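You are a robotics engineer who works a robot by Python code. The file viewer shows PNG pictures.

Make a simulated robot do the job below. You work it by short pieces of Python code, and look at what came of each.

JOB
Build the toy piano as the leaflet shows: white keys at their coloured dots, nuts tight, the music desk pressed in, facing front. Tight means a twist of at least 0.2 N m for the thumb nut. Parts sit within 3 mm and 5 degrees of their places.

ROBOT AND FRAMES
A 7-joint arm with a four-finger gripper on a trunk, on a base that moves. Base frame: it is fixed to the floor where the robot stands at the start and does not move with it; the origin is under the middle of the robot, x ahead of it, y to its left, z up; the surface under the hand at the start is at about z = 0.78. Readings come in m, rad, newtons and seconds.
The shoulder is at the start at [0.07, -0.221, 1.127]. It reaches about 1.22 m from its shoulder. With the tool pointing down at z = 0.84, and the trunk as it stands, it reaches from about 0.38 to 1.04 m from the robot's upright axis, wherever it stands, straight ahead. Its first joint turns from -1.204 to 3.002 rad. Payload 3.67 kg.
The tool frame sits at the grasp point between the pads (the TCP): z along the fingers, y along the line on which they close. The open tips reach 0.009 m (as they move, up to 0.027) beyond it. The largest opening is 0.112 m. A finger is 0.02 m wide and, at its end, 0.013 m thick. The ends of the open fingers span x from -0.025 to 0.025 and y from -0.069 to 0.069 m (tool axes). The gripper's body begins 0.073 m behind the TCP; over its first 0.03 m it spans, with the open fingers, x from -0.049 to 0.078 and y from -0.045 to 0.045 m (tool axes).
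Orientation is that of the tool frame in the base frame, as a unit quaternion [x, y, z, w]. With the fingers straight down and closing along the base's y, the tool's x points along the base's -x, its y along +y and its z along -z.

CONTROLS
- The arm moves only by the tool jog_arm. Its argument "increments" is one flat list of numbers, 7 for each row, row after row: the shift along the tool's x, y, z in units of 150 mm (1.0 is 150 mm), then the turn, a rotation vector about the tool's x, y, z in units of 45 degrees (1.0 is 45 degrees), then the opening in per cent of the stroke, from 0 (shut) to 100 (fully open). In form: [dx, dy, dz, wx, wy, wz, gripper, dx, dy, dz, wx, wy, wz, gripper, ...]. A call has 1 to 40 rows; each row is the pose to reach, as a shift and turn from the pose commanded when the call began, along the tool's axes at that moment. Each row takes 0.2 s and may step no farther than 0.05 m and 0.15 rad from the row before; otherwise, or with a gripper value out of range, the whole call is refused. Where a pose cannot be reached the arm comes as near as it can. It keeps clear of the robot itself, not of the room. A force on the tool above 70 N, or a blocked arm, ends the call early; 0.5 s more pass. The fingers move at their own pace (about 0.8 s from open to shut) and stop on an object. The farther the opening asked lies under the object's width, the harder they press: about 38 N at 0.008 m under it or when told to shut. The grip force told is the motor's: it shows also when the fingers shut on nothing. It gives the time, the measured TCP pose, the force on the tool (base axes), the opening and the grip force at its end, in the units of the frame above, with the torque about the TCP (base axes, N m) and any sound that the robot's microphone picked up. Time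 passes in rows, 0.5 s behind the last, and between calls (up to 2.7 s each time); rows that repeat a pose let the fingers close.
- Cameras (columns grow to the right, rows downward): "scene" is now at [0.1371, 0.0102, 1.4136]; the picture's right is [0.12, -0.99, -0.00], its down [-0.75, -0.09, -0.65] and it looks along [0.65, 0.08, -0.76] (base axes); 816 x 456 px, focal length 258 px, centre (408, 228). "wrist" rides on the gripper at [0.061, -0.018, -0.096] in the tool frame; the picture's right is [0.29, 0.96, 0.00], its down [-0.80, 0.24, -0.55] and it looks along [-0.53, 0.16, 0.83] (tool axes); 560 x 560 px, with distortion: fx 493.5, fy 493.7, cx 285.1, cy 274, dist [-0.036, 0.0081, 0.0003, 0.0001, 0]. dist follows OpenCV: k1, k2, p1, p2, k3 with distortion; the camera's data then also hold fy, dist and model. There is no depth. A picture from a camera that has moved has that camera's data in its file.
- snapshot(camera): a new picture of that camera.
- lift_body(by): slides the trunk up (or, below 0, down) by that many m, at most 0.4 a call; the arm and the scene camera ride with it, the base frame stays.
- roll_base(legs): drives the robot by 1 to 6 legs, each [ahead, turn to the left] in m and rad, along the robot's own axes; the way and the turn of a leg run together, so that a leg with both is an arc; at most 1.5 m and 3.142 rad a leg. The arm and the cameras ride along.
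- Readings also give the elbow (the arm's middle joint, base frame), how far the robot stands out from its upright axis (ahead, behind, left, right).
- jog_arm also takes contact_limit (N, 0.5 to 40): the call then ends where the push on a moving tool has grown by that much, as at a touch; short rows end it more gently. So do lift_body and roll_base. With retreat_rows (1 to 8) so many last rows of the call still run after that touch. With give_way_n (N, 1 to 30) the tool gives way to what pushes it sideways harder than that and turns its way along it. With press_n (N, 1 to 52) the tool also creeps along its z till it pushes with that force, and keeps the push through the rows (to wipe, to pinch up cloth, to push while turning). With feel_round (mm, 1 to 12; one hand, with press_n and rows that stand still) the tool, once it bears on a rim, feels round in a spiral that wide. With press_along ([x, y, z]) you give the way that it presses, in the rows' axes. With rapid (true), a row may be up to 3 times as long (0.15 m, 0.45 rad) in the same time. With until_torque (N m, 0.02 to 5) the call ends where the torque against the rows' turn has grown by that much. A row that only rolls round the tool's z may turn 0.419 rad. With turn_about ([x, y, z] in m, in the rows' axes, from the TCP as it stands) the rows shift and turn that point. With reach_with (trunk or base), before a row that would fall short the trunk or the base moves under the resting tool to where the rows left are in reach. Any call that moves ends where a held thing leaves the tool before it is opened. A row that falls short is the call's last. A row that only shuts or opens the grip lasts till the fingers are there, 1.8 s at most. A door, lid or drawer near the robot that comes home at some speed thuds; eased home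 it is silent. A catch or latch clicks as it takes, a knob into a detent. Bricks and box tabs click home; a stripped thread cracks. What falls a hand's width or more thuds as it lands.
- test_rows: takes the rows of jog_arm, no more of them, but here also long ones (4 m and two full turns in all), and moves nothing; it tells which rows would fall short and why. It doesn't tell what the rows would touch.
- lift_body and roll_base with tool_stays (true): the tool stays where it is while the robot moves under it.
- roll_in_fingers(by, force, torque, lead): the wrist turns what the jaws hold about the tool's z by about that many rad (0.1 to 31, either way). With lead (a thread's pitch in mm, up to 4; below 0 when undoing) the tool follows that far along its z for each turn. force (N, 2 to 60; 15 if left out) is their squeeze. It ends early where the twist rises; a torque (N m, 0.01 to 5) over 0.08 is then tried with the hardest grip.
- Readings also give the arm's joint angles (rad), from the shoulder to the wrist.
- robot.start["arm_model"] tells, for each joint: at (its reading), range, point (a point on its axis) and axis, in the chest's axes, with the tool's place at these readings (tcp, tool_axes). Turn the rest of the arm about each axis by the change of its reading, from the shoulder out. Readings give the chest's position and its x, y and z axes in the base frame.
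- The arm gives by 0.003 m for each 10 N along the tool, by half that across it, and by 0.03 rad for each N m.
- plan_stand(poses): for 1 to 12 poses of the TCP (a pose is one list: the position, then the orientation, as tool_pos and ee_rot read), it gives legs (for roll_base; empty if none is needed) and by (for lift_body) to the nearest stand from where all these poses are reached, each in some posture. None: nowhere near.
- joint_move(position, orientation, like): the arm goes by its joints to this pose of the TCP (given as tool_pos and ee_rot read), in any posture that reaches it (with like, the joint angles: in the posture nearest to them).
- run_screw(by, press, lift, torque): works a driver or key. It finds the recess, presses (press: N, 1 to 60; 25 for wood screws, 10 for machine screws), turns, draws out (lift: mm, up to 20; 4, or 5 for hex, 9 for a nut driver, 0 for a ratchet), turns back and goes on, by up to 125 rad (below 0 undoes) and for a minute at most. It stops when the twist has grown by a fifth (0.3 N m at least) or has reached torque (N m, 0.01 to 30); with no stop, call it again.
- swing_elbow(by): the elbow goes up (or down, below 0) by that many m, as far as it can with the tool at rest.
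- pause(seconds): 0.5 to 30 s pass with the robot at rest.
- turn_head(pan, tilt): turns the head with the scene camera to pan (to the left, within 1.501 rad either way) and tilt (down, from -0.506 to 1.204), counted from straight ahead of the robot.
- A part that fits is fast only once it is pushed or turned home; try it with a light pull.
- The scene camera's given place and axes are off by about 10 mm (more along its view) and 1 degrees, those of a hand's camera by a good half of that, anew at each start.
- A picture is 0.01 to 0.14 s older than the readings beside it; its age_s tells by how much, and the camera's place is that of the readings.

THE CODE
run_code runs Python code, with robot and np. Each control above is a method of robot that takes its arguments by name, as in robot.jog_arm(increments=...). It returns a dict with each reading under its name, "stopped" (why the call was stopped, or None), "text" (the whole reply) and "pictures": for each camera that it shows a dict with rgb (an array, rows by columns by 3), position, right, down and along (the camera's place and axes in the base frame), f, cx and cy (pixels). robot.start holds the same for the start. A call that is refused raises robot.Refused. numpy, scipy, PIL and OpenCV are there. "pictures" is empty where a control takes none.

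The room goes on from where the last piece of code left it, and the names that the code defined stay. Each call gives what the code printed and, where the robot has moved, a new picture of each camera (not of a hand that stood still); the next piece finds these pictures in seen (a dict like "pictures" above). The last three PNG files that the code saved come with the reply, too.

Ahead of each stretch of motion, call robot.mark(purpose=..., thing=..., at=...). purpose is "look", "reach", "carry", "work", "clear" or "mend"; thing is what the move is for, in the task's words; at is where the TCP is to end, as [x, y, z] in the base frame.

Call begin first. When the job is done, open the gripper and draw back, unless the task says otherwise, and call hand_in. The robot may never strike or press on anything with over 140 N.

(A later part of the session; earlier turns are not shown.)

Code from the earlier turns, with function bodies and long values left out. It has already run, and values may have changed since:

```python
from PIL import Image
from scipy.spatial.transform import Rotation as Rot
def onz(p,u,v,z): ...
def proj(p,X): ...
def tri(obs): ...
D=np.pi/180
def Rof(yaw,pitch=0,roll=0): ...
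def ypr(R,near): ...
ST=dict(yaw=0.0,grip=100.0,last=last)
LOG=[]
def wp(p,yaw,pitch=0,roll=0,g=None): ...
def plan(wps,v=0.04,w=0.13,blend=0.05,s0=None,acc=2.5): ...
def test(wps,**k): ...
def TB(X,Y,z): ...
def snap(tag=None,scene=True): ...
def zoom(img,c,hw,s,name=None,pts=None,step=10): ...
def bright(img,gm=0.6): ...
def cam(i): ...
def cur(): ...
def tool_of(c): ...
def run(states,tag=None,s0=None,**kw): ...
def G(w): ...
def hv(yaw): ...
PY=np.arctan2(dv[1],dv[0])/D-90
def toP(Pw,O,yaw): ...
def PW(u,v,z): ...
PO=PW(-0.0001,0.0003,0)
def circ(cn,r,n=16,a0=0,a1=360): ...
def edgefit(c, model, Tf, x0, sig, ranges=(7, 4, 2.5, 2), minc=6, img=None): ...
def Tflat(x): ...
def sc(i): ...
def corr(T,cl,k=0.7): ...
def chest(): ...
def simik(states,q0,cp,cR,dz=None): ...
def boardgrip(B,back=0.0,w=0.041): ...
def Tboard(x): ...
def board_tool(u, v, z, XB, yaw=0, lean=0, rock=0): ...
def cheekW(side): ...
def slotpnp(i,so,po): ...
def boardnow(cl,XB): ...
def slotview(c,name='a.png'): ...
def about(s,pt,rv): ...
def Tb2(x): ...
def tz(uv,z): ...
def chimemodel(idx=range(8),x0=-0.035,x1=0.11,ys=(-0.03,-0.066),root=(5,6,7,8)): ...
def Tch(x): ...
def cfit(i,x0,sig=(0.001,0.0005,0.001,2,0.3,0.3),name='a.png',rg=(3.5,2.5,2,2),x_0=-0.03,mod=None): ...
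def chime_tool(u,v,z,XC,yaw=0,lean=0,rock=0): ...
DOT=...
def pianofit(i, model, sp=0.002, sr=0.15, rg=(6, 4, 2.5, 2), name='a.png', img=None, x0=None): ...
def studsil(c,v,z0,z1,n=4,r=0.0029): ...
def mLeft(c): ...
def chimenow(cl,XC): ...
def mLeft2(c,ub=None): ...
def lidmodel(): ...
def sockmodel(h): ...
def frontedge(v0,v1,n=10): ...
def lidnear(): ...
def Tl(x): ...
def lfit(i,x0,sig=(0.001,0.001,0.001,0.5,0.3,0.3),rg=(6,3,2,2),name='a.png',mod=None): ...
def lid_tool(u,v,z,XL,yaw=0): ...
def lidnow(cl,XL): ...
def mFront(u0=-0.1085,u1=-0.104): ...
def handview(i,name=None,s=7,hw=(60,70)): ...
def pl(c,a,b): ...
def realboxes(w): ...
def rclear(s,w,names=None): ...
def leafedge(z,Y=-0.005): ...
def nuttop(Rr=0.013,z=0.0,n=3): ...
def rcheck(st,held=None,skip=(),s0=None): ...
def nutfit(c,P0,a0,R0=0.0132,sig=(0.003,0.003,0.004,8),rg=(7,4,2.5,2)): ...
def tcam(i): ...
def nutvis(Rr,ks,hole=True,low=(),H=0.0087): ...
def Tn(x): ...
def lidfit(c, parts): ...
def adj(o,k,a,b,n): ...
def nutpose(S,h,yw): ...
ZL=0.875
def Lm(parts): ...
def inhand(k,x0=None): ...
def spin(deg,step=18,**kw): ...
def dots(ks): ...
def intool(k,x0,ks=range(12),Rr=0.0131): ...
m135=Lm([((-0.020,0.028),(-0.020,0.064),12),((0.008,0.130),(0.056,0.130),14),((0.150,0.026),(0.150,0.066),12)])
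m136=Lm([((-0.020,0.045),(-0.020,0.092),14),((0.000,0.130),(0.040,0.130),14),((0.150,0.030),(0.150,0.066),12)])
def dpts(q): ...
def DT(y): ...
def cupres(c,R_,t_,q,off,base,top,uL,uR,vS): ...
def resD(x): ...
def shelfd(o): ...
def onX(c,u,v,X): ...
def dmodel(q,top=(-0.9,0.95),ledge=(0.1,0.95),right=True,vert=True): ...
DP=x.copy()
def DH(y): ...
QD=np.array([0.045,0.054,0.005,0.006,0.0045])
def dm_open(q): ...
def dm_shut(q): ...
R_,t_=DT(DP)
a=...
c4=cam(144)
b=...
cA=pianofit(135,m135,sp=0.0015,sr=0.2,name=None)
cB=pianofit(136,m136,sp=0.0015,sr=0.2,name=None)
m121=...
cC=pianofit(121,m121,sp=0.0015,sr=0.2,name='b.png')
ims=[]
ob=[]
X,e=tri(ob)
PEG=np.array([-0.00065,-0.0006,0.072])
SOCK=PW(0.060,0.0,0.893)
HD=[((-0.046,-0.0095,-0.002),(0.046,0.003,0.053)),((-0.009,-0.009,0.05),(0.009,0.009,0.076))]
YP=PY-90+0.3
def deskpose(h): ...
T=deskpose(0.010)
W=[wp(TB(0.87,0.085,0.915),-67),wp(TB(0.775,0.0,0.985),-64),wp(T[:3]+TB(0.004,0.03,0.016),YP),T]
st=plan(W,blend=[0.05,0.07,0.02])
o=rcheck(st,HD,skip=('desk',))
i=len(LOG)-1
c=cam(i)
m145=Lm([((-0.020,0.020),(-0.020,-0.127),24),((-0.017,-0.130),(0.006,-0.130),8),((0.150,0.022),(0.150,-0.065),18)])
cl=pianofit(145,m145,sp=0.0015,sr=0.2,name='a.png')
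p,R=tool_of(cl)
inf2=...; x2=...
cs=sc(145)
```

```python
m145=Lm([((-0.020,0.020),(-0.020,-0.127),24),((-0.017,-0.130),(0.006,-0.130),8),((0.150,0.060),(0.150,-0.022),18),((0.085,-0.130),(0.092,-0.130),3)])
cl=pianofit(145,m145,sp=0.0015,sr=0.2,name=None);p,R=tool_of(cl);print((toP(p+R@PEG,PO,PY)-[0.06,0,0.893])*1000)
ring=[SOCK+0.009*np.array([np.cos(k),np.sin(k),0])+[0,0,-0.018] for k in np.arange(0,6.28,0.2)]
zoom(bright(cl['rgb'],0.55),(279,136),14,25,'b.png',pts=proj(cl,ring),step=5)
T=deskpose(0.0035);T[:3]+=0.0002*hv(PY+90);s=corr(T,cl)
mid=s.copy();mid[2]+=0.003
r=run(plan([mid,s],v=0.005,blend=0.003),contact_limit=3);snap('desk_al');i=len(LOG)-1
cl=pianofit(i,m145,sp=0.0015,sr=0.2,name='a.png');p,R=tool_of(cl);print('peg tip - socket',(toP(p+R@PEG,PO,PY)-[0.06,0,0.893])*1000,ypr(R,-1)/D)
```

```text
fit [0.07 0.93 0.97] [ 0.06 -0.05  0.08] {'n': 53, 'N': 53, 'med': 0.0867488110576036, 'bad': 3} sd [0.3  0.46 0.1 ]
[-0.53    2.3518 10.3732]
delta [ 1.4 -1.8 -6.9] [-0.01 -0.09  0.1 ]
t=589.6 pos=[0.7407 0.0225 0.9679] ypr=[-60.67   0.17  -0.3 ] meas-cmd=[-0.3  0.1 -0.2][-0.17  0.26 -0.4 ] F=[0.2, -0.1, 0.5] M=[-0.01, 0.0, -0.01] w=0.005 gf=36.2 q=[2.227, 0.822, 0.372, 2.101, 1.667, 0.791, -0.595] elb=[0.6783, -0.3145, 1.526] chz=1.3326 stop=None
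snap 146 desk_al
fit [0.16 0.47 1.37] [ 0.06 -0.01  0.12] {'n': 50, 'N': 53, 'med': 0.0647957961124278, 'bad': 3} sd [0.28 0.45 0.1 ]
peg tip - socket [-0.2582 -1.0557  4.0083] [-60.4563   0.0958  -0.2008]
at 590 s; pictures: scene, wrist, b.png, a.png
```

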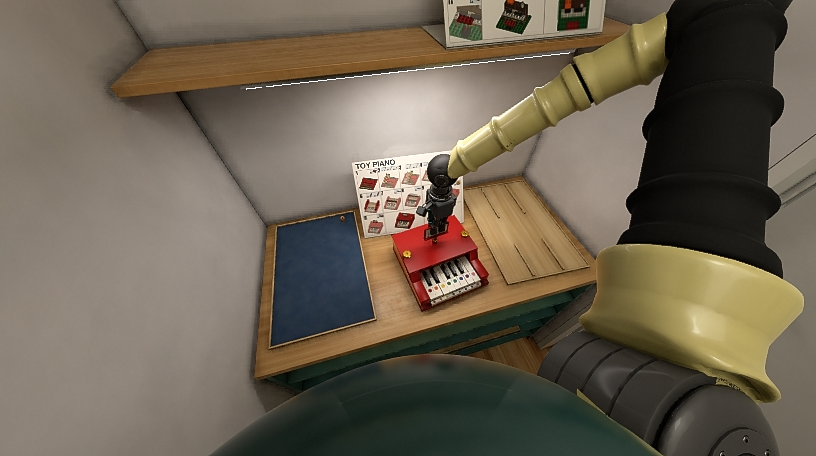

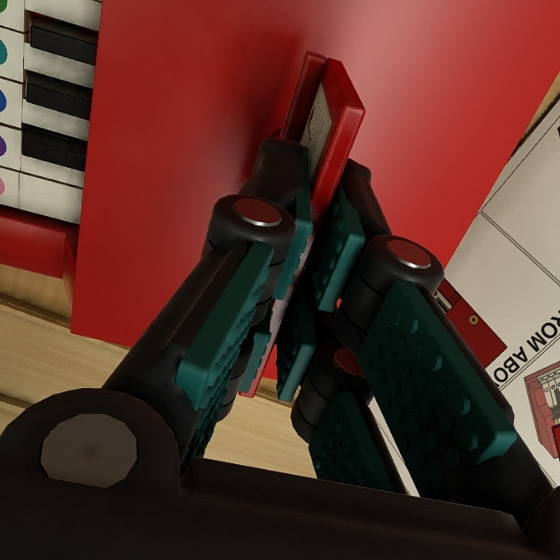

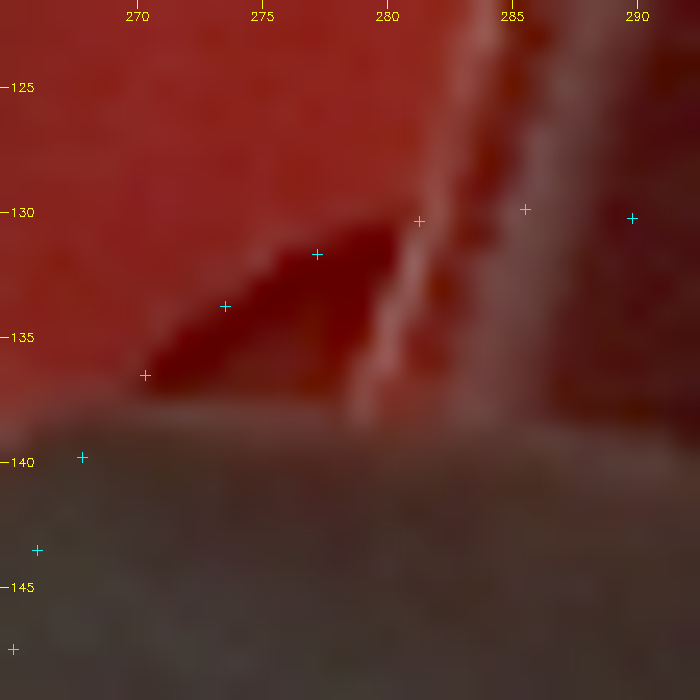

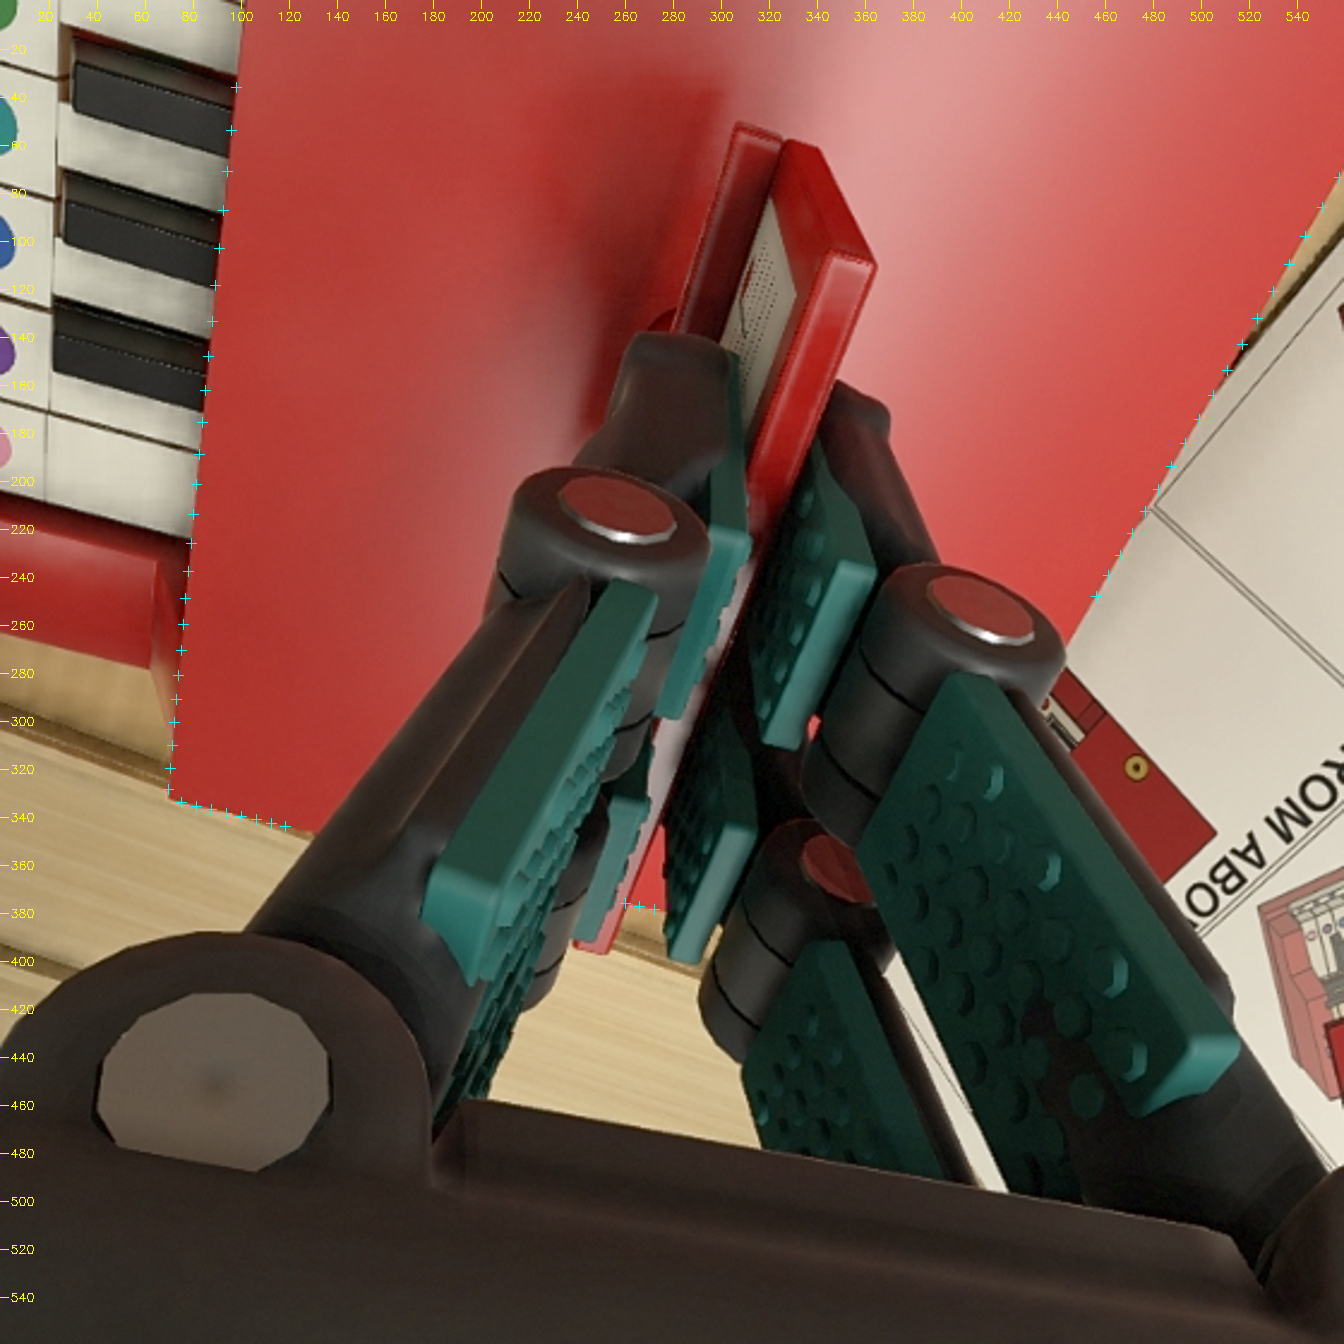

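```python
s=cur();s[:3]+=0.0009*hv(PY+90)+0.0002*hv(PY);s[5]+=0.1*D
st=[]
for dz in (0.0005,0.0015,0.003,0.005,0.007,0.009,0.011,0.013,0.015,0.017,0.019):
    q=s.copy();q[2]-=dz;st.append(q)
r=run(st,contact_limit=5);snap('desk_in');i=len(LOG)-1
cl=pianofit(i,m145,sp=0.0015,sr=0.2,name=None);p,R=tool_of(cl);print('peg tip - socket',(toP(p+R@PEG,PO,PY)-[0.06,0,0.893])*1000,ypr(R,-1)/D)
def deskhand(k):
    x2,inf2=edgefit(tcam(k),dm_shut(QD),DH,np.r_[-0.0005,-0.0006,0.051,0.1,-0.4,0.27],[0.001,0.001,0.002,0.7,0.7,0.5],ranges=(4,2.5,2),minc=4);print('desk in hand',np.round(x2[:3]*1000,2),np.round(x2[3:],2),round(inf2['med'],2),inf2['bad']);return x2
deskhand(146);deskhand(i)
cs=sc(i);zoom(bright(cs['rgb'],0.7),proj(cs,PW(0.06,0,0.905))[0],22,20,'b.png')
```

```text
t=592.6 pos=[0.7396 0.0237 0.9505] ypr=[-60.51   0.04   0.16] meas-cmd=[-1.2  0.4  1.4][-0.01  0.13 -0.04] F=[-2.1, -2.0, -2.5] M=[0.07, 0.08, 0.0] w=0.005 gf=36.7 q=[2.194, 0.815, 0.368, 2.093, 1.634, 0.761, -0.572] elb=[0.6831, -0.3063, 1.5206] chz=1.3326 stop=stopped in row 11: the force on the tool changed by as much as was asked; the commanded pose now lies on the row's line, as far along as the tool got
   > heard: snap
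   > stopped in row 11: the force on the tool changed by as much as was asked; the commanded pose now lies on the row's line, as far along as the tool got
snap 147 desk_in
fit [0.25 0.45 1.82] [0.02 0.07 0.04] {'n': 49, 'N': 53, 'med': 0.04968196838030826, 'bad': 1} sd [0.27 0.42 0.08]
peg tip - socket [ -0.3147   0.2916 -13.0311] [-60.409   -0.1024   0.1076]
desk in hand [-0.38 -0.52 51.06] [-0.08  0.31  0.53] 0.31 5
desk in hand [-0.32 -1.13 51.37] [0.98 0.35 0.48] 0.25 1
at 593 s; pictures: scene, wrist, b.png
```

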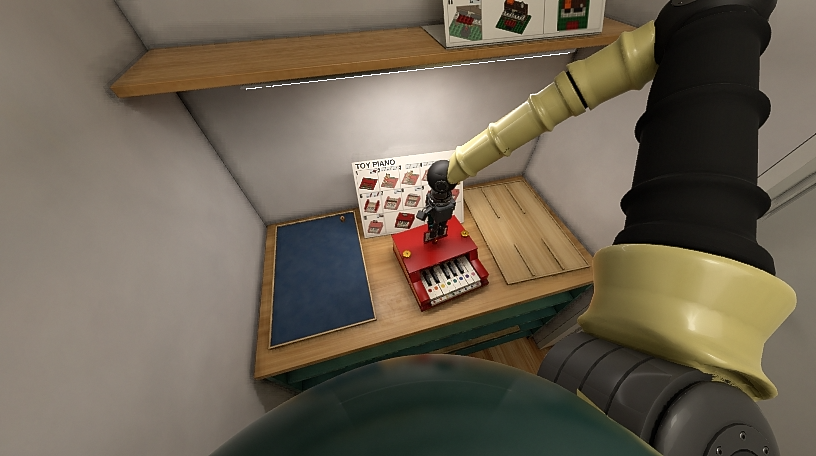

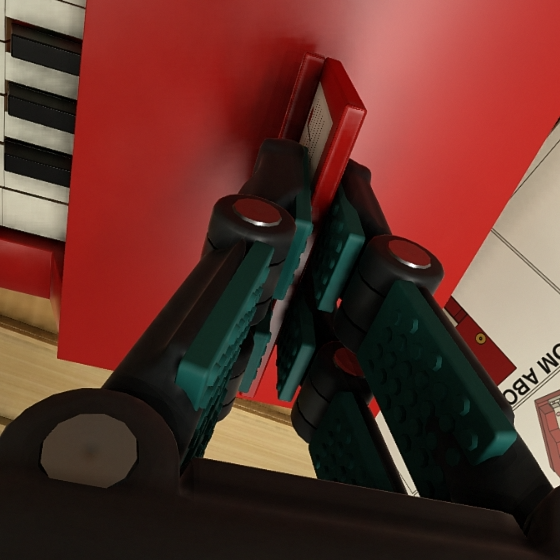

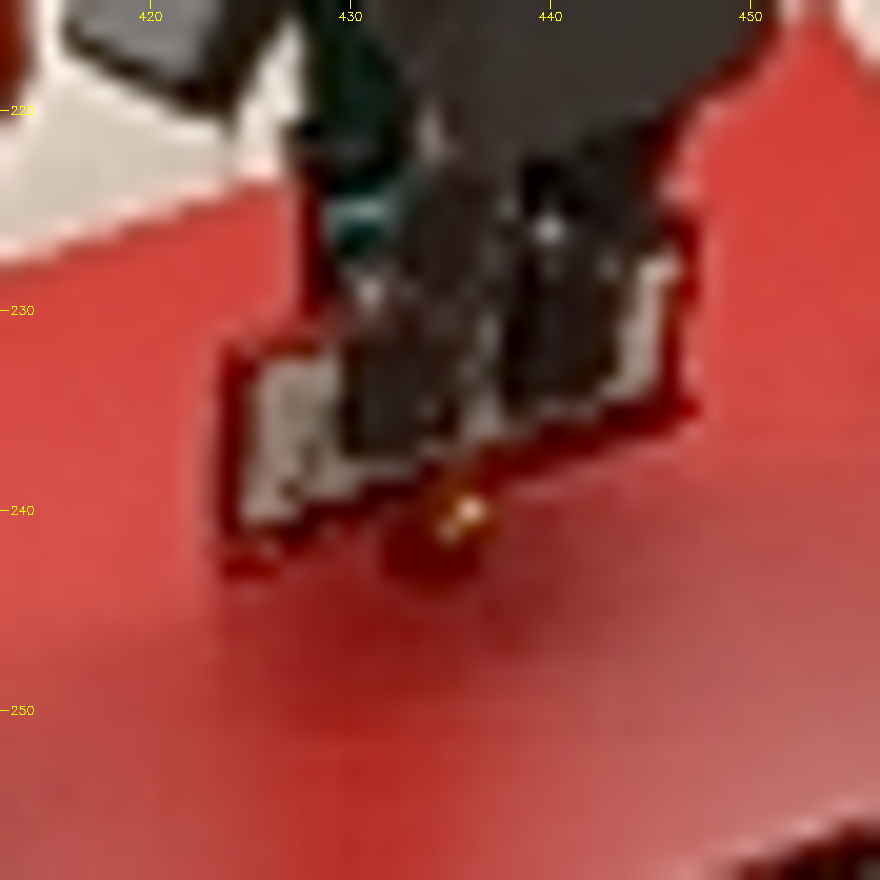

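```python
robot.mark(purpose="work",thing="music desk",at=list(cur()[:3]-[0,0,0.001]))
r=run([cur()]*5,press_n=15);snap('desk_pressed');i=len(LOG)-1
cl=pianofit(i,m145,sp=0.0015,sr=0.2,name=None);p,R=tool_of(cl);x2=deskhand(i)
print('board bottom',toP(p+R@x2[:3],PO,PY),'yaw',np.degrees(np.arctan2(*(R@DH(x2)[0])[1::-1,0]))-PY)
```

```text
t=593.8 pos=[0.7396 0.0237 0.9505] ypr=[-60.51   0.08   0.31] meas-cmd=[0. 0. 0.][-0.    0.04  0.16] F=[-1.5, -5.6, 14.3] M=[0.02, 0.17, 0.01] w=0.005 gf=35.6 q=[2.192, 0.813, 0.37, 2.091, 1.634, 0.761, -0.572] elb=[0.6826, -0.3086, 1.5167] chz=1.3325 stop=None
   > mean force: [-0.76, -5.27, 13.52]
snap 148 desk_pressed
fit [0.16 0.49 1.76] [-0.01  0.08  0.03] {'n': 50, 'N': 53, 'med': 0.057815743814269835, 'bad': 2} sd [0.27 0.42 0.08]
desk in hand [-0.15 -1.29 49.93] [0.82 0.24 0.5 ] 0.21 7
board bottom [0.059  0.0008 0.902 ] yaw -0.12029133891395105
at 594 s; pictures: scene, wrist
```

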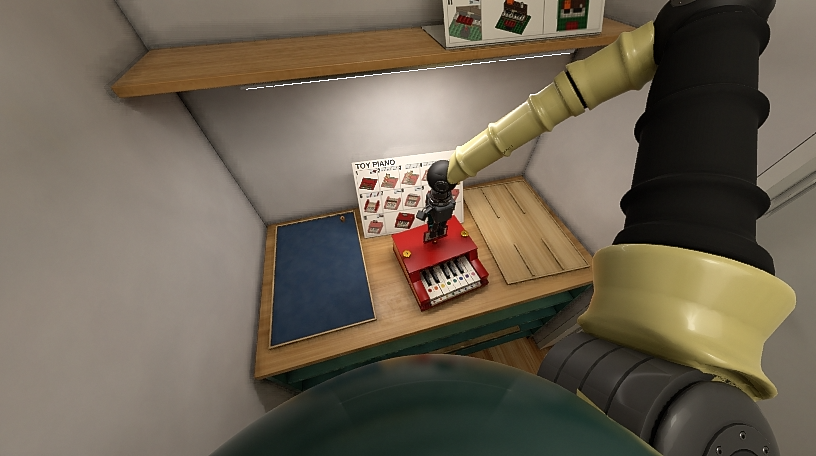

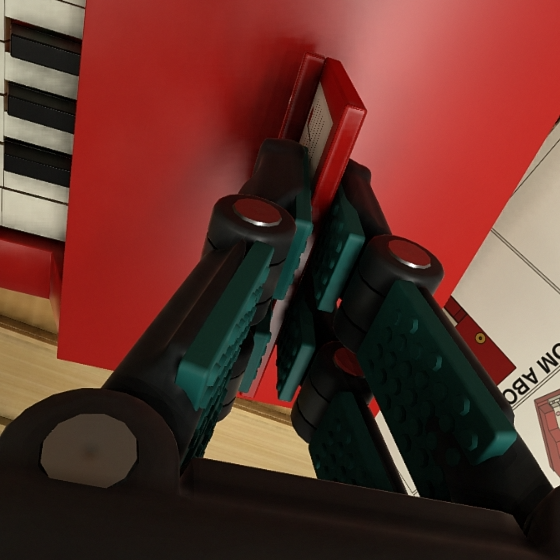

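```python
robot.mark(purpose="work",thing="music desk",at=list(cur()[:3]))
r=run([cur()]*6,press_n=3,press_along=[0,0,-1]);snap('desk_pull');i=len(LOG)-1
cl=pianofit(i,m145,sp=0.0015,sr=0.2,name=None);p,R=tool_of(cl);x2=deskhand(i)
print('tcp',p,'board bottom',toP(p+R@x2[:3],PO,PY),'yaw',np.degrees(np.arctan2(*(R@DH(x2)[0])[1::-1,0]))-PY)
```

```text
t=595.2 pos=[0.7406 0.0238 0.9576] ypr=[-60.51   0.2    0.12] meas-cmd=[1.  0.1 7.1][ 0.    0.12 -0.2 ] F=[-1.8, -1.7, -1.2] M=[-0.1, 0.09, 0.01] w=0.005 gf=35.6 q=[2.206, 0.815, 0.37, 2.096, 1.646, 0.771, -0.578] elb=[0.6828, -0.3066, 1.5228] chz=1.3326 stop=None
   > mean force: [-1.3, -1.45, 0.62]
   > heard: pop
snap 149 desk_pull
fit [0.08 0.84 1.  ] [-0.02  0.06 -0.02] {'n': 51, 'N': 53, 'med': 0.08305179175686461, 'bad': 3} sd [0.28 0.44 0.09]
desk in hand [-0.39 -0.58 51.39] [0.51 0.36 0.47] 0.46 9
tcp [0.7397 0.0248 0.9583] board bottom [0.0604 0.0006 0.9069] yaw -0.13350711923296998
at 595 s; pictures: scene, wrist
```

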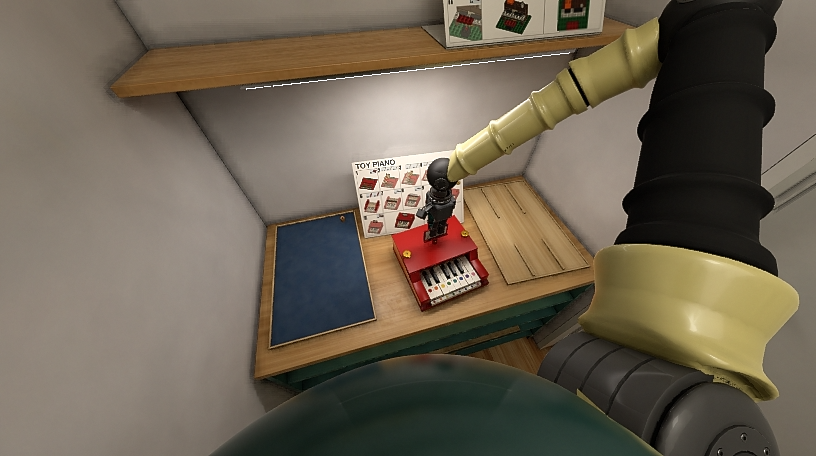

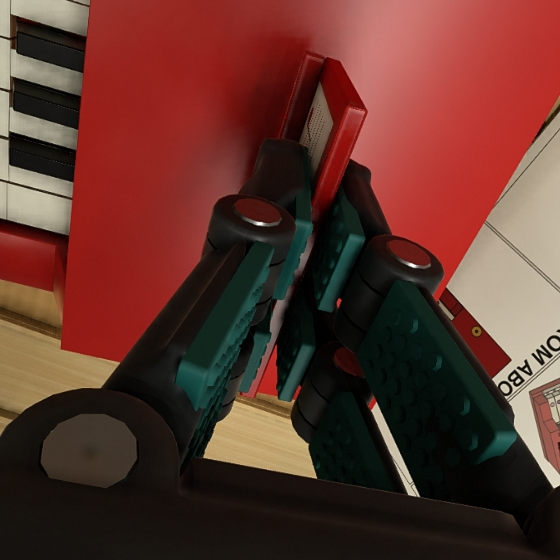

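```python
s=cur();s[2]+=0.009;s[:2]+=[-0.0002,-0.0002]
robot.mark(purpose="mend",thing="music desk",at=list(s[:3]))
r=run(plan([s],v=0.005));snap('desk_up');i=len(LOG)-1
cl=pianofit(i,m145,sp=0.0015,sr=0.2,name=None);p,R=tool_of(cl);x2=deskhand(i)
print('peg tip - socket',(toP(p+R@PEG,PO,PY)-[0.06,0,0.893])*1000,ypr(R,-1)/D)
for k in(147,148,149):
    cc=pianofit(k,m145,sp=0.0015,sr=0.2,name=None);pp,RR=tool_of(cc);print(k,(toP(pp+RR@PEG,PO,PY)-[0.06,0,0.893])*1000)
```

```text
t=596.3 pos=[0.7395 0.0233 0.9679] ypr=[-60.67   0.08   0.31] meas-cmd=[-0.9 -0.3  1.3][-0.16 -0.12  0.2 ] F=[-0.4, 0.4, -0.4] M=[0.0, -0.04, 0.01] w=0.005 gf=36.6 q=[2.225, 0.82, 0.37, 2.103, 1.655, 0.782, -0.585] elb=[0.6761, -0.3147, 1.5278] chz=1.3327 stop=None
snap 150 desk_up
fit [0.94 1.69 1.  ] [0.05 0.03 0.09] {'n': 53, 'N': 53, 'med': 0.084130489544702, 'bad': 3} sd [0.27 0.43 0.09]
desk in hand [-0.27 -0.8  50.92] [0.65 0.37 0.43] 0.41 9
peg tip - socket [1.256  0.4322 3.0408] [-60.4607  -0.0186   0.2863]
fit [0.25 0.45 1.82] [0.02 0.07 0.04] {'n': 49, 'N': 53, 'med': 0.04968196838030826, 'bad': 1} sd [0.27 0.42 0.08]
147 [ -0.3147   0.2916 -13.0311]
fit [0.16 0.49 1.76] [-0.01  0.08  0.03] {'n': 50, 'N': 53, 'med': 0.057815743814269835, 'bad': 2} sd [0.27 0.42 0.08]
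148 [ -0.2632   0.3186 -13.059 ]
fit [0.08 0.84 1.  ] [-0.02  0.06 -0.02] {'n': 51, 'N': 53, 'med': 0.08305179175686461, 'bad': 3} sd [0.28 0.44 0.09]
149 [ 0.4139  0.3438 -6.7304]
at 596 s; pictures: scene, wrist
```

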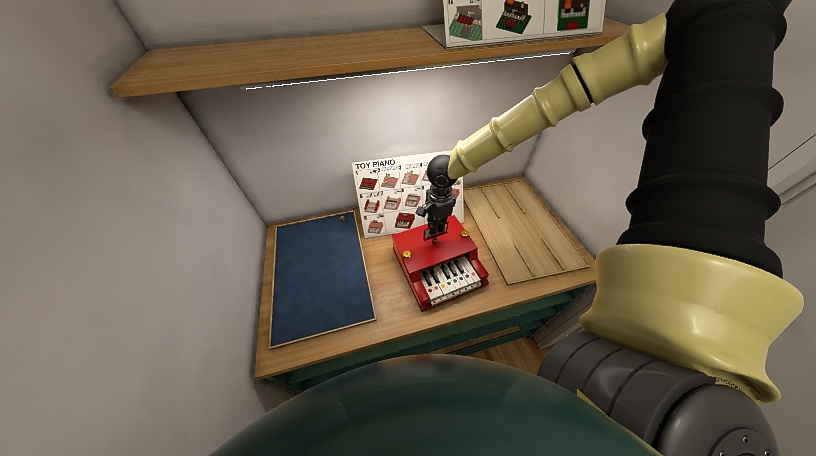

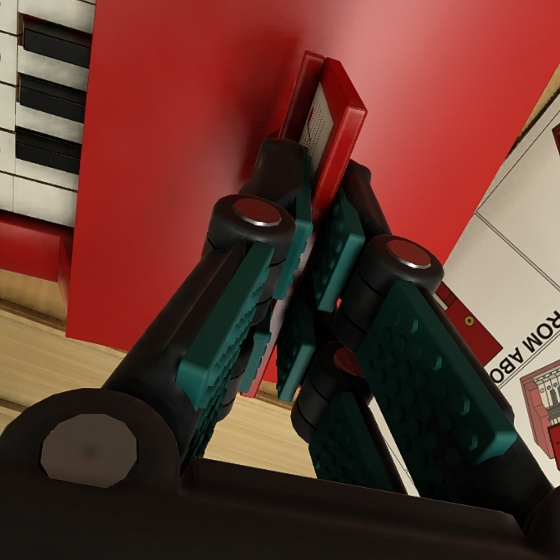

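```python
s=cur();s[:3]+=-0.0015*hv(PY)-0.0001*hv(PY+90)
robot.mark(purpose="work",thing="music desk",at=list(s[:3]-[0,0,0.016]))
st=[]
for dz in (0.0004,0.0012,0.0028,0.005,0.0075,0.010,0.012,0.0135,0.015,0.016,0.017,0.018,0.019,0.020):
    q=s.copy();q[2]-=dz;st.append(q)
r=run(st,contact_limit=14);snap('desk_in2');i=len(LOG)-1
cl=pianofit(i,m145,sp=0.0015,sr=0.2,name=None);p,R=tool_of(cl);x2=deskhand(i)
print('peg tip - socket',(toP(p+R@PEG,PO,PY)-[0.06,0,0.893])*1000,'board bottom',toP(p+R@x2[:3],PO,PY),'yaw',np.degrees(np.arctan2(*(R@DH(x2)[0])[1::-1,0]))-PY)
```

```text
t=599.3 pos=[0.7399 0.0232 0.9521] ypr=[-60.67   0.12   0.47] meas-cmd=[0.8 0.4 5.5][-0.16 -0.07  0.35] F=[4.0, -1.5, 12.4] M=[0.0, 0.0, -0.04] w=0.005 gf=35.9 q=[2.194, 0.813, 0.367, 2.094, 1.627, 0.757, -0.565] elb=[0.6826, -0.3083, 1.5181] chz=1.3328 stop=None
   > heard: snap
snap 151 desk_in2
fit [-0.27  1.73  0.16] [0.02 0.12 0.11] {'n': 50, 'N': 53, 'med': 0.053138003082415924, 'bad': 2} sd [0.28 0.43 0.08]
desk in hand [-0.24 -1.2  51.26] [1.14 0.48 0.49] 0.25 4
peg tip - socket [ -0.1974   0.1585 -13.0502] board bottom [0.0591 0.0006 0.9007] yaw -0.1483281975263786
at 599 s; pictures: scene, wrist
```

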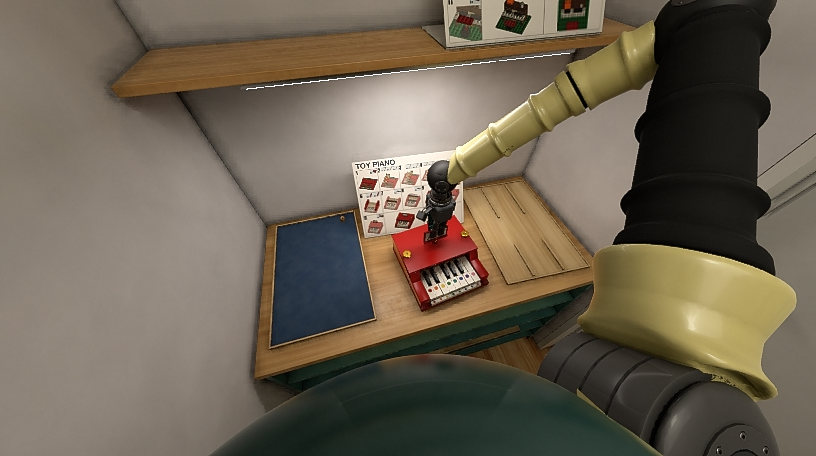

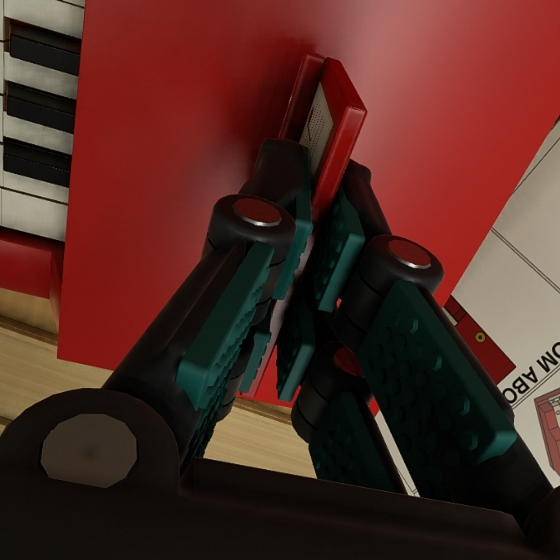

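```python
s0=cur();st=[]
for dz in(0.001,0.002,0.0028,0.0034,0.0034,0.0034):
    q=s0.copy();q[2]+=dz;st.append(q)
r=run(st)
```

```text
t=600.6 pos=[0.7399 0.0232 0.9521] ypr=[-60.67   0.02   0.41] meas-cmd=[0.8 0.4 2.1][-0.16 -0.17  0.3 ] F=[2.6, 0.4, 2.5] M=[0.07, -0.03, -0.04] w=0.005 gf=36.3 q=[2.196, 0.815, 0.367, 2.096, 1.627, 0.757, -0.564] elb=[0.6826, -0.3083, 1.5181] chz=1.3326 stop=None
   > mean force: [2.03, 0.81, 3.5]
at 601 s; pictures: scene, wrist
```

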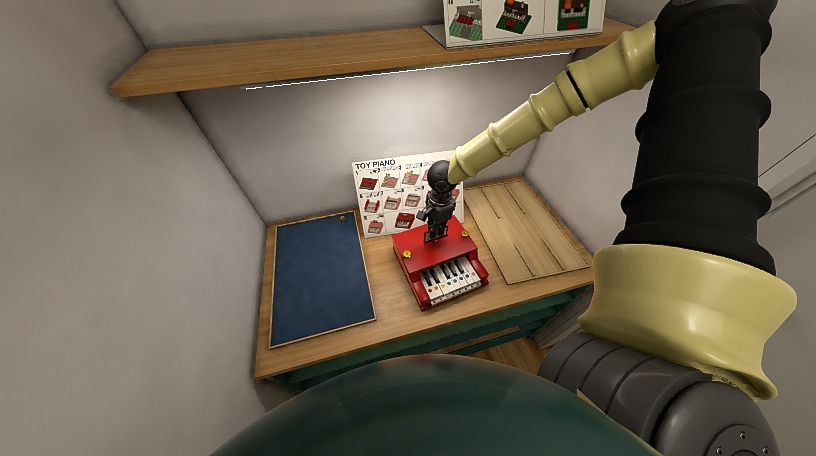

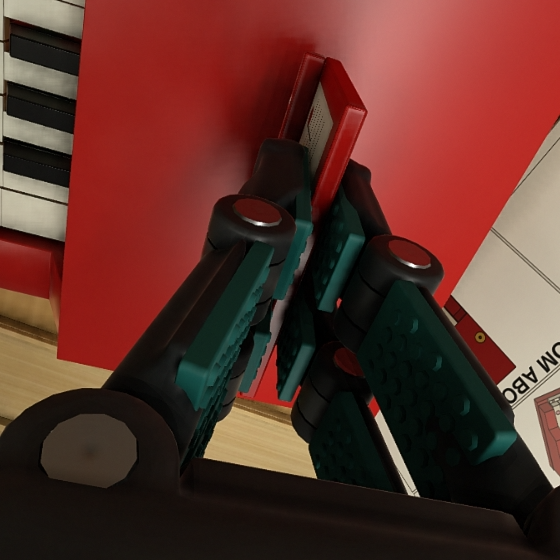

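```python
s0=cur();st=[]
for dz in(0.0007,0.0013,0.0017,0.0017,0.0017,0.0017):
    q=s0.copy();q[2]+=dz;q[0]+=0.0002*dz/0.0017;st.append(q)
r=run(st);snap('desk_pull2');i=len(LOG)-1
cl=pianofit(i,m145,sp=0.0015,sr=0.2,name=None);p,R=tool_of(cl);x2=deskhand(i)
print('peg tip - socket',(toP(p+R@PEG,PO,PY)-[0.06,0,0.893])*1000,'board bottom',toP(p+R@x2[:3],PO,PY),'yaw',np.degrees(np.arctan2(*(R@DH(x2)[0])[1::-1,0]))-PY)
```

```text
t=601.9 pos=[0.7399 0.0231 0.9521] ypr=[-60.67  -0.07   0.35] meas-cmd=[0.6 0.3 0.4][-0.16 -0.27  0.24] F=[2.0, 2.8, -1.4] M=[0.08, -0.09, -0.02] w=0.005 gf=36.0 q=[2.197, 0.815, 0.367, 2.098, 1.627, 0.757, -0.564] elb=[0.6826, -0.3083, 1.5181] chz=1.3327 stop=None
   > mean force: [2.25, 2.57, -1.6]
snap 152 desk_pull2
fit [-0.19  1.67  0.14] [0.   0.06 0.1 ] {'n': 50, 'N': 53, 'med': 0.05329322401949814, 'bad': 3} sd [0.27 0.43 0.08]
desk in hand [-0.12 -1.3  50.  ] [0.9  0.35 0.51] 0.21 6
peg tip - socket [ -0.2092   0.0876 -13.0482] board bottom [0.059  0.0006 0.902 ] yaw -0.17328694873641481
at 602 s; pictures: scene, wrist
```

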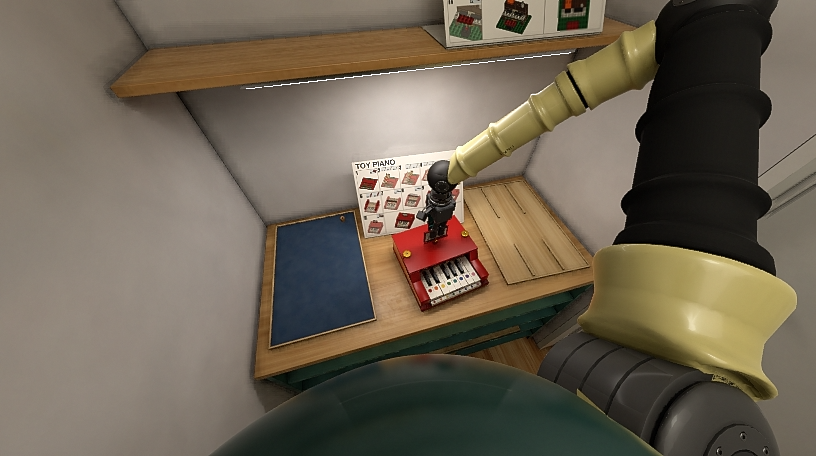

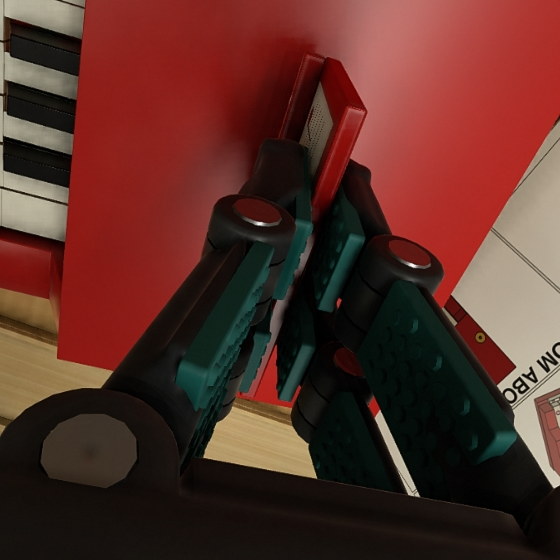

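```python
s=cur();s[6]=G(0.030);up=s.copy();up[2]+=0.055;up[6]=G(0.05)
end=wp(PW(-0.01,0.03,1.075),-60.5,g=G(0.08))
robot.mark(purpose="clear",thing="music desk",at=list(end[:3]))
s1=cur();s1[6]=G(0.018)
st=np.vstack([[s1],[s],[s],plan([up,end],v=0.03,blend=0.025,s0=s)])
r=run(st);snap('end');i=len(LOG)-1;c=cam(i)
zoom(bright(c['rgb'],0.7),(280,280),280,2.4,'a.png',step=20)
cs=sc(i);zoom(cs['rgb'],(440,262),(65,58),10,'b.png')
```

```text
t=605.4 pos=[0.6616 0.0164 1.0757] ypr=[-60.67  -0.26  -0.02] meas-cmd=[-2.1  1.   0.7][-0.17 -0.26 -0.02] F=[-0.5, -0.3, 0.1] M=[-0.02, 0.0, 0.02] w=0.0823 gf=0.0 q=[2.498, 0.883, 0.349, 2.32, 1.738, 0.916, -0.529] elb=[0.6207, -0.3723, 1.5806] chz=1.3327 stop=None
snap 153 end
at 605 s; pictures: scene, wrist, a.png, b.png
```

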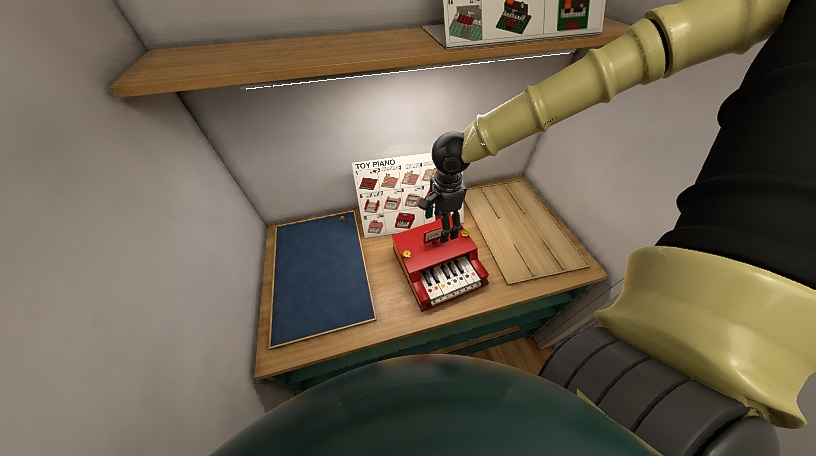

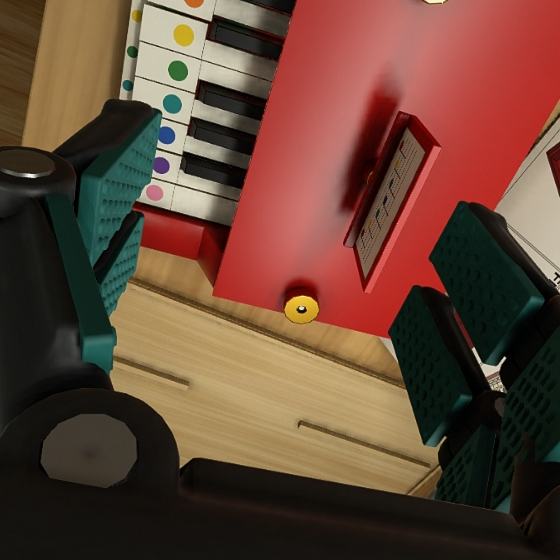

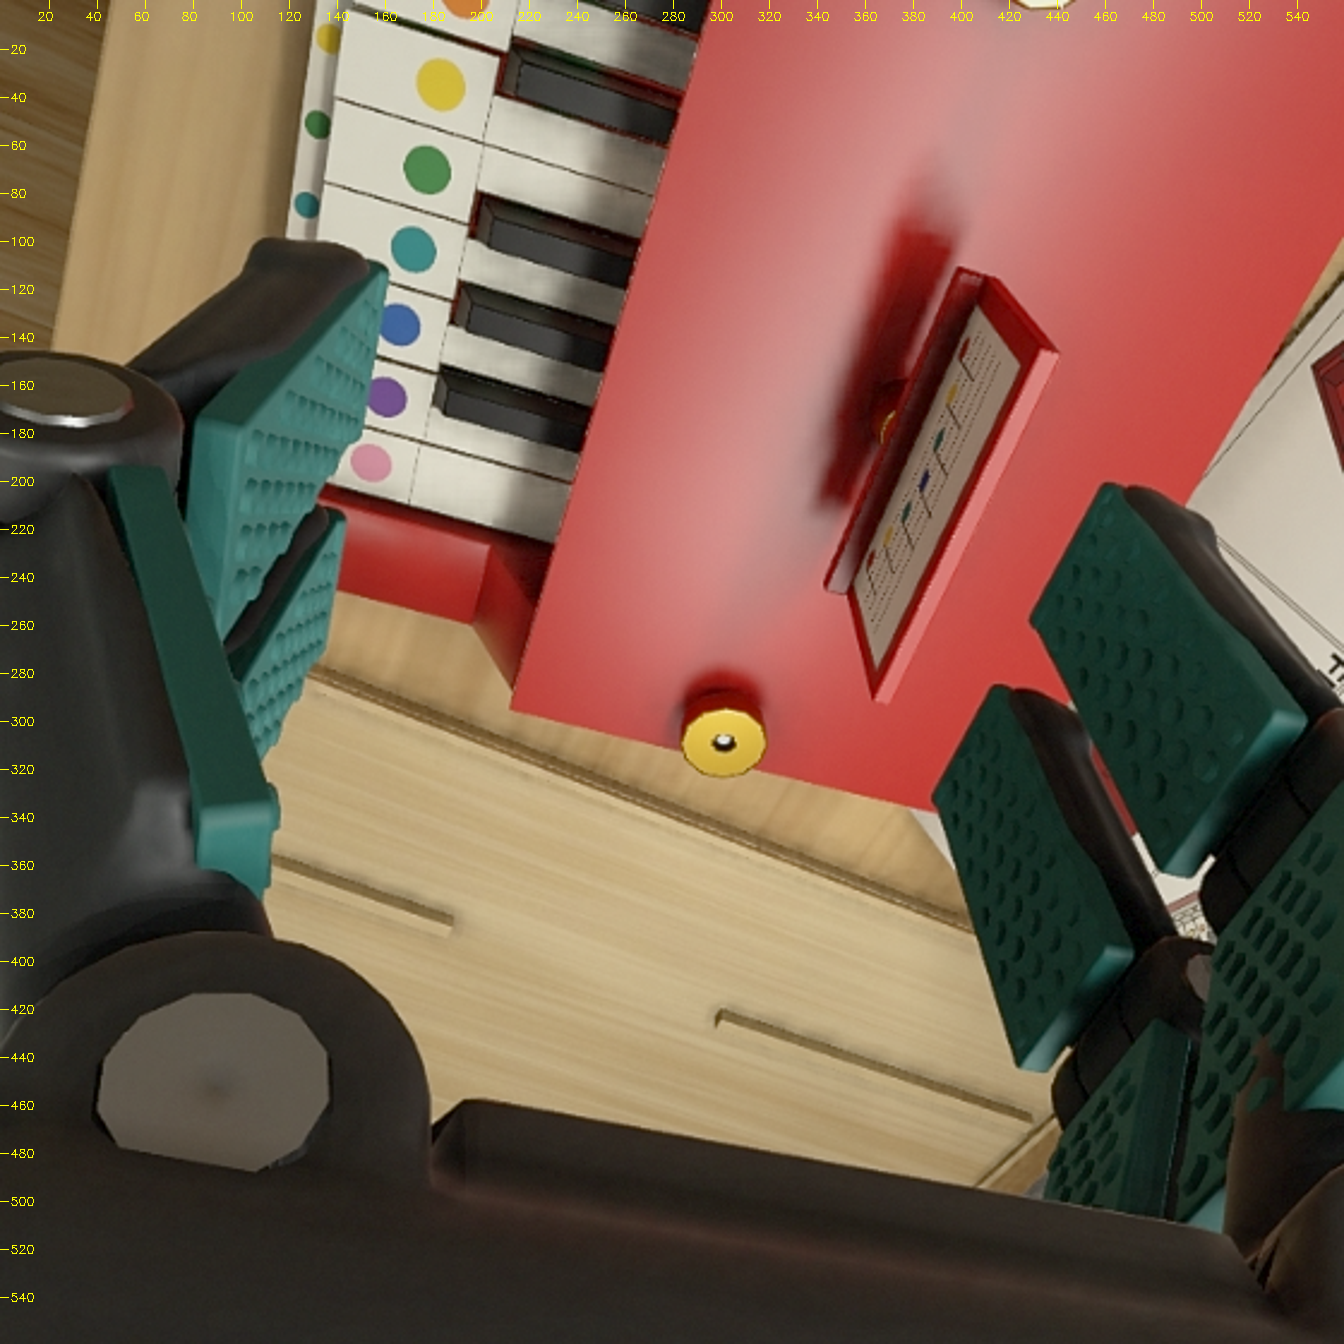

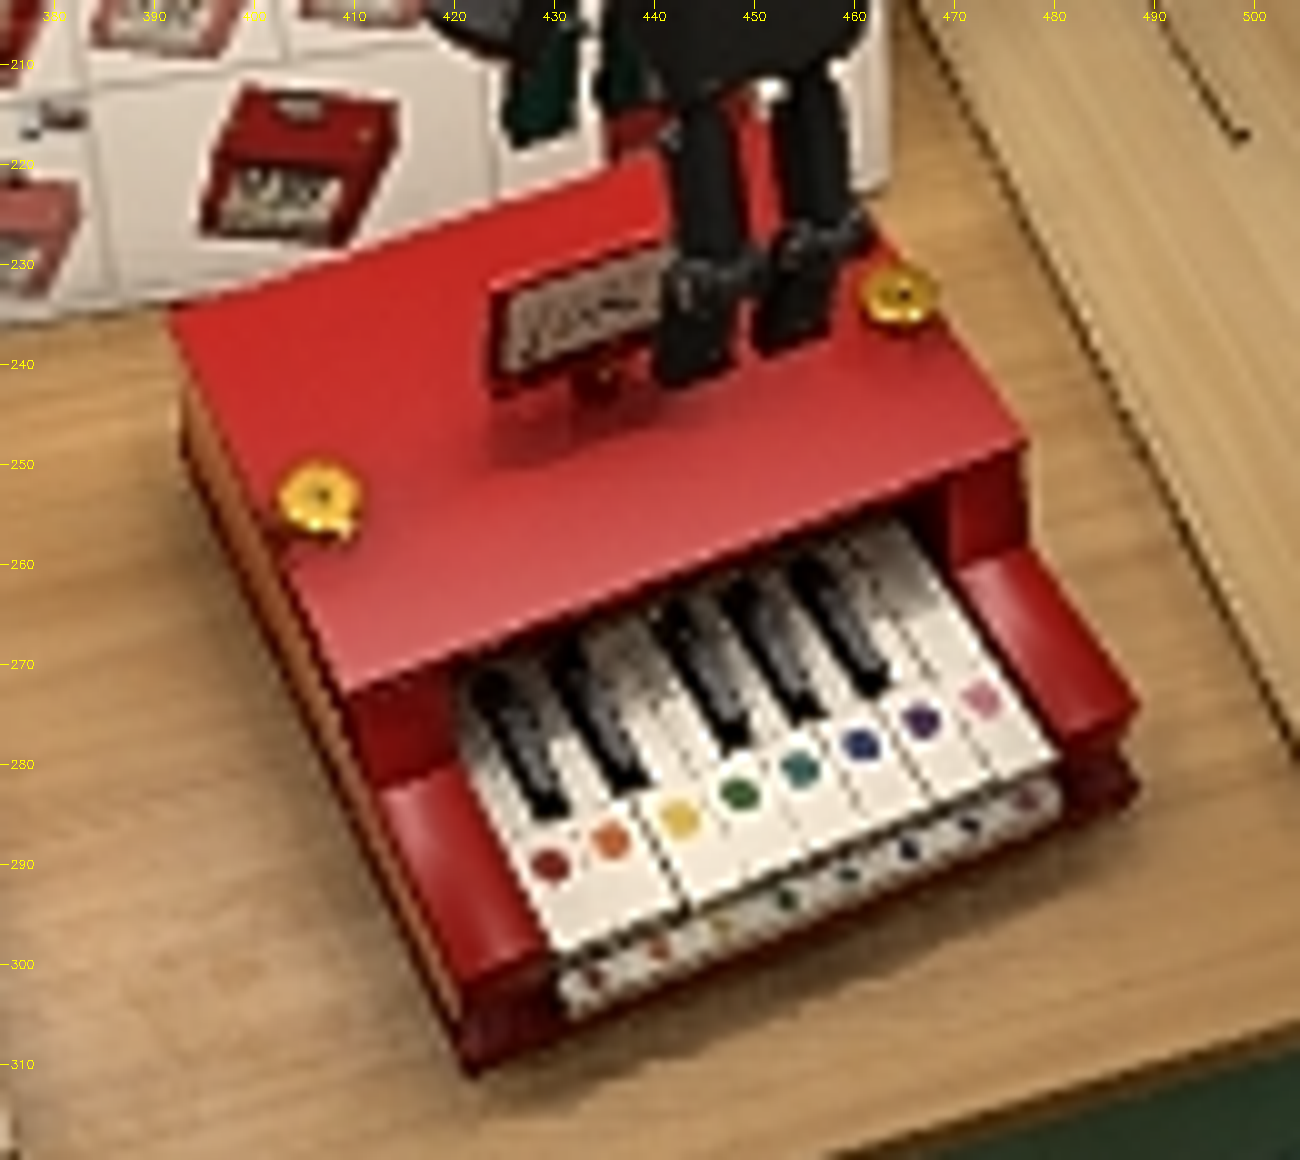

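```python
m153=Lm([((-0.020,0.10),(-0.020,-0.127),30),((-0.017,-0.130),(0.020,-0.130),8),((0.080,-0.130),(0.105,-0.130),6),((0.150,0.02),(0.150,-0.035),10)])
cl=pianofit(153,m153,sp=0.002,sr=0.2,name=None)
def DPf(y): return (Rot.from_euler('z',(PY+y[3])*D)*Rot.from_rotvec([y[4]*D,y[5]*D,0])).as_matrix(),PW(*y[:3])
x,inf=edgefit(cl,dm_open(QD),DPf,np.r_[0.0595,0.0005,0.9007,0,0,0],[0.002,0.002,0.002,2,2,2],ranges=(5,3,2,2),minc=4);print('desk u,v,z,yaw,tilts',x,inf['med'],inf['bad'])
pts=list(inf['uv'])
for k,v0 in zip(('E','F','G','B','C2'),(0.0352,0.0117,-0.0117,-0.0587,-0.0822)):
    y,f=edgefit(cl,circ([0,0,0],0.0066,12),Tflat,np.r_[PW(-0.0818,v0,0.8265),0],[0.002,0.002,0.0002,1e-3],ranges=(4,2,2),minc=3);print(k,np.round((toP(y[:3],PO,PY)-[-0.0818,v0,0.8265])*1000,1));pts+=list(f['uv'])
zoom(bright(cl['rgb'],0.7),(300,170),(170,165),4,'a.png',pts=pts,step=20)
Image.fromarray(np.vstack([LOG[1]['scene']['rgb'],LOG[153]['scene']['rgb']])).resize((1224,1368),Image.BICUBIC).save('b.png')
```

```text
fit [ 1.58 -0.58 -1.47] [-0.01  0.02  0.07] {'n': 48, 'N': 54, 'med': 0.09805230730313966, 'bad': 4} sd [0.55 0.92 0.6 ]
desk u,v,z,yaw,tilts [ 0.0604 -0.0012  0.8974  0.7844  0.4474  0.1238] 0.22474665805656707 13
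E [ 0.1 -1.8 -0. ]
F [ 0.7 -1.2  0. ]
G [ 1.  -0.8 -0. ]
B [ 1. -1. -0.]
C2 [ 0.1 -1.   0. ]
at 605 s; pictures: a.png, b.png
```

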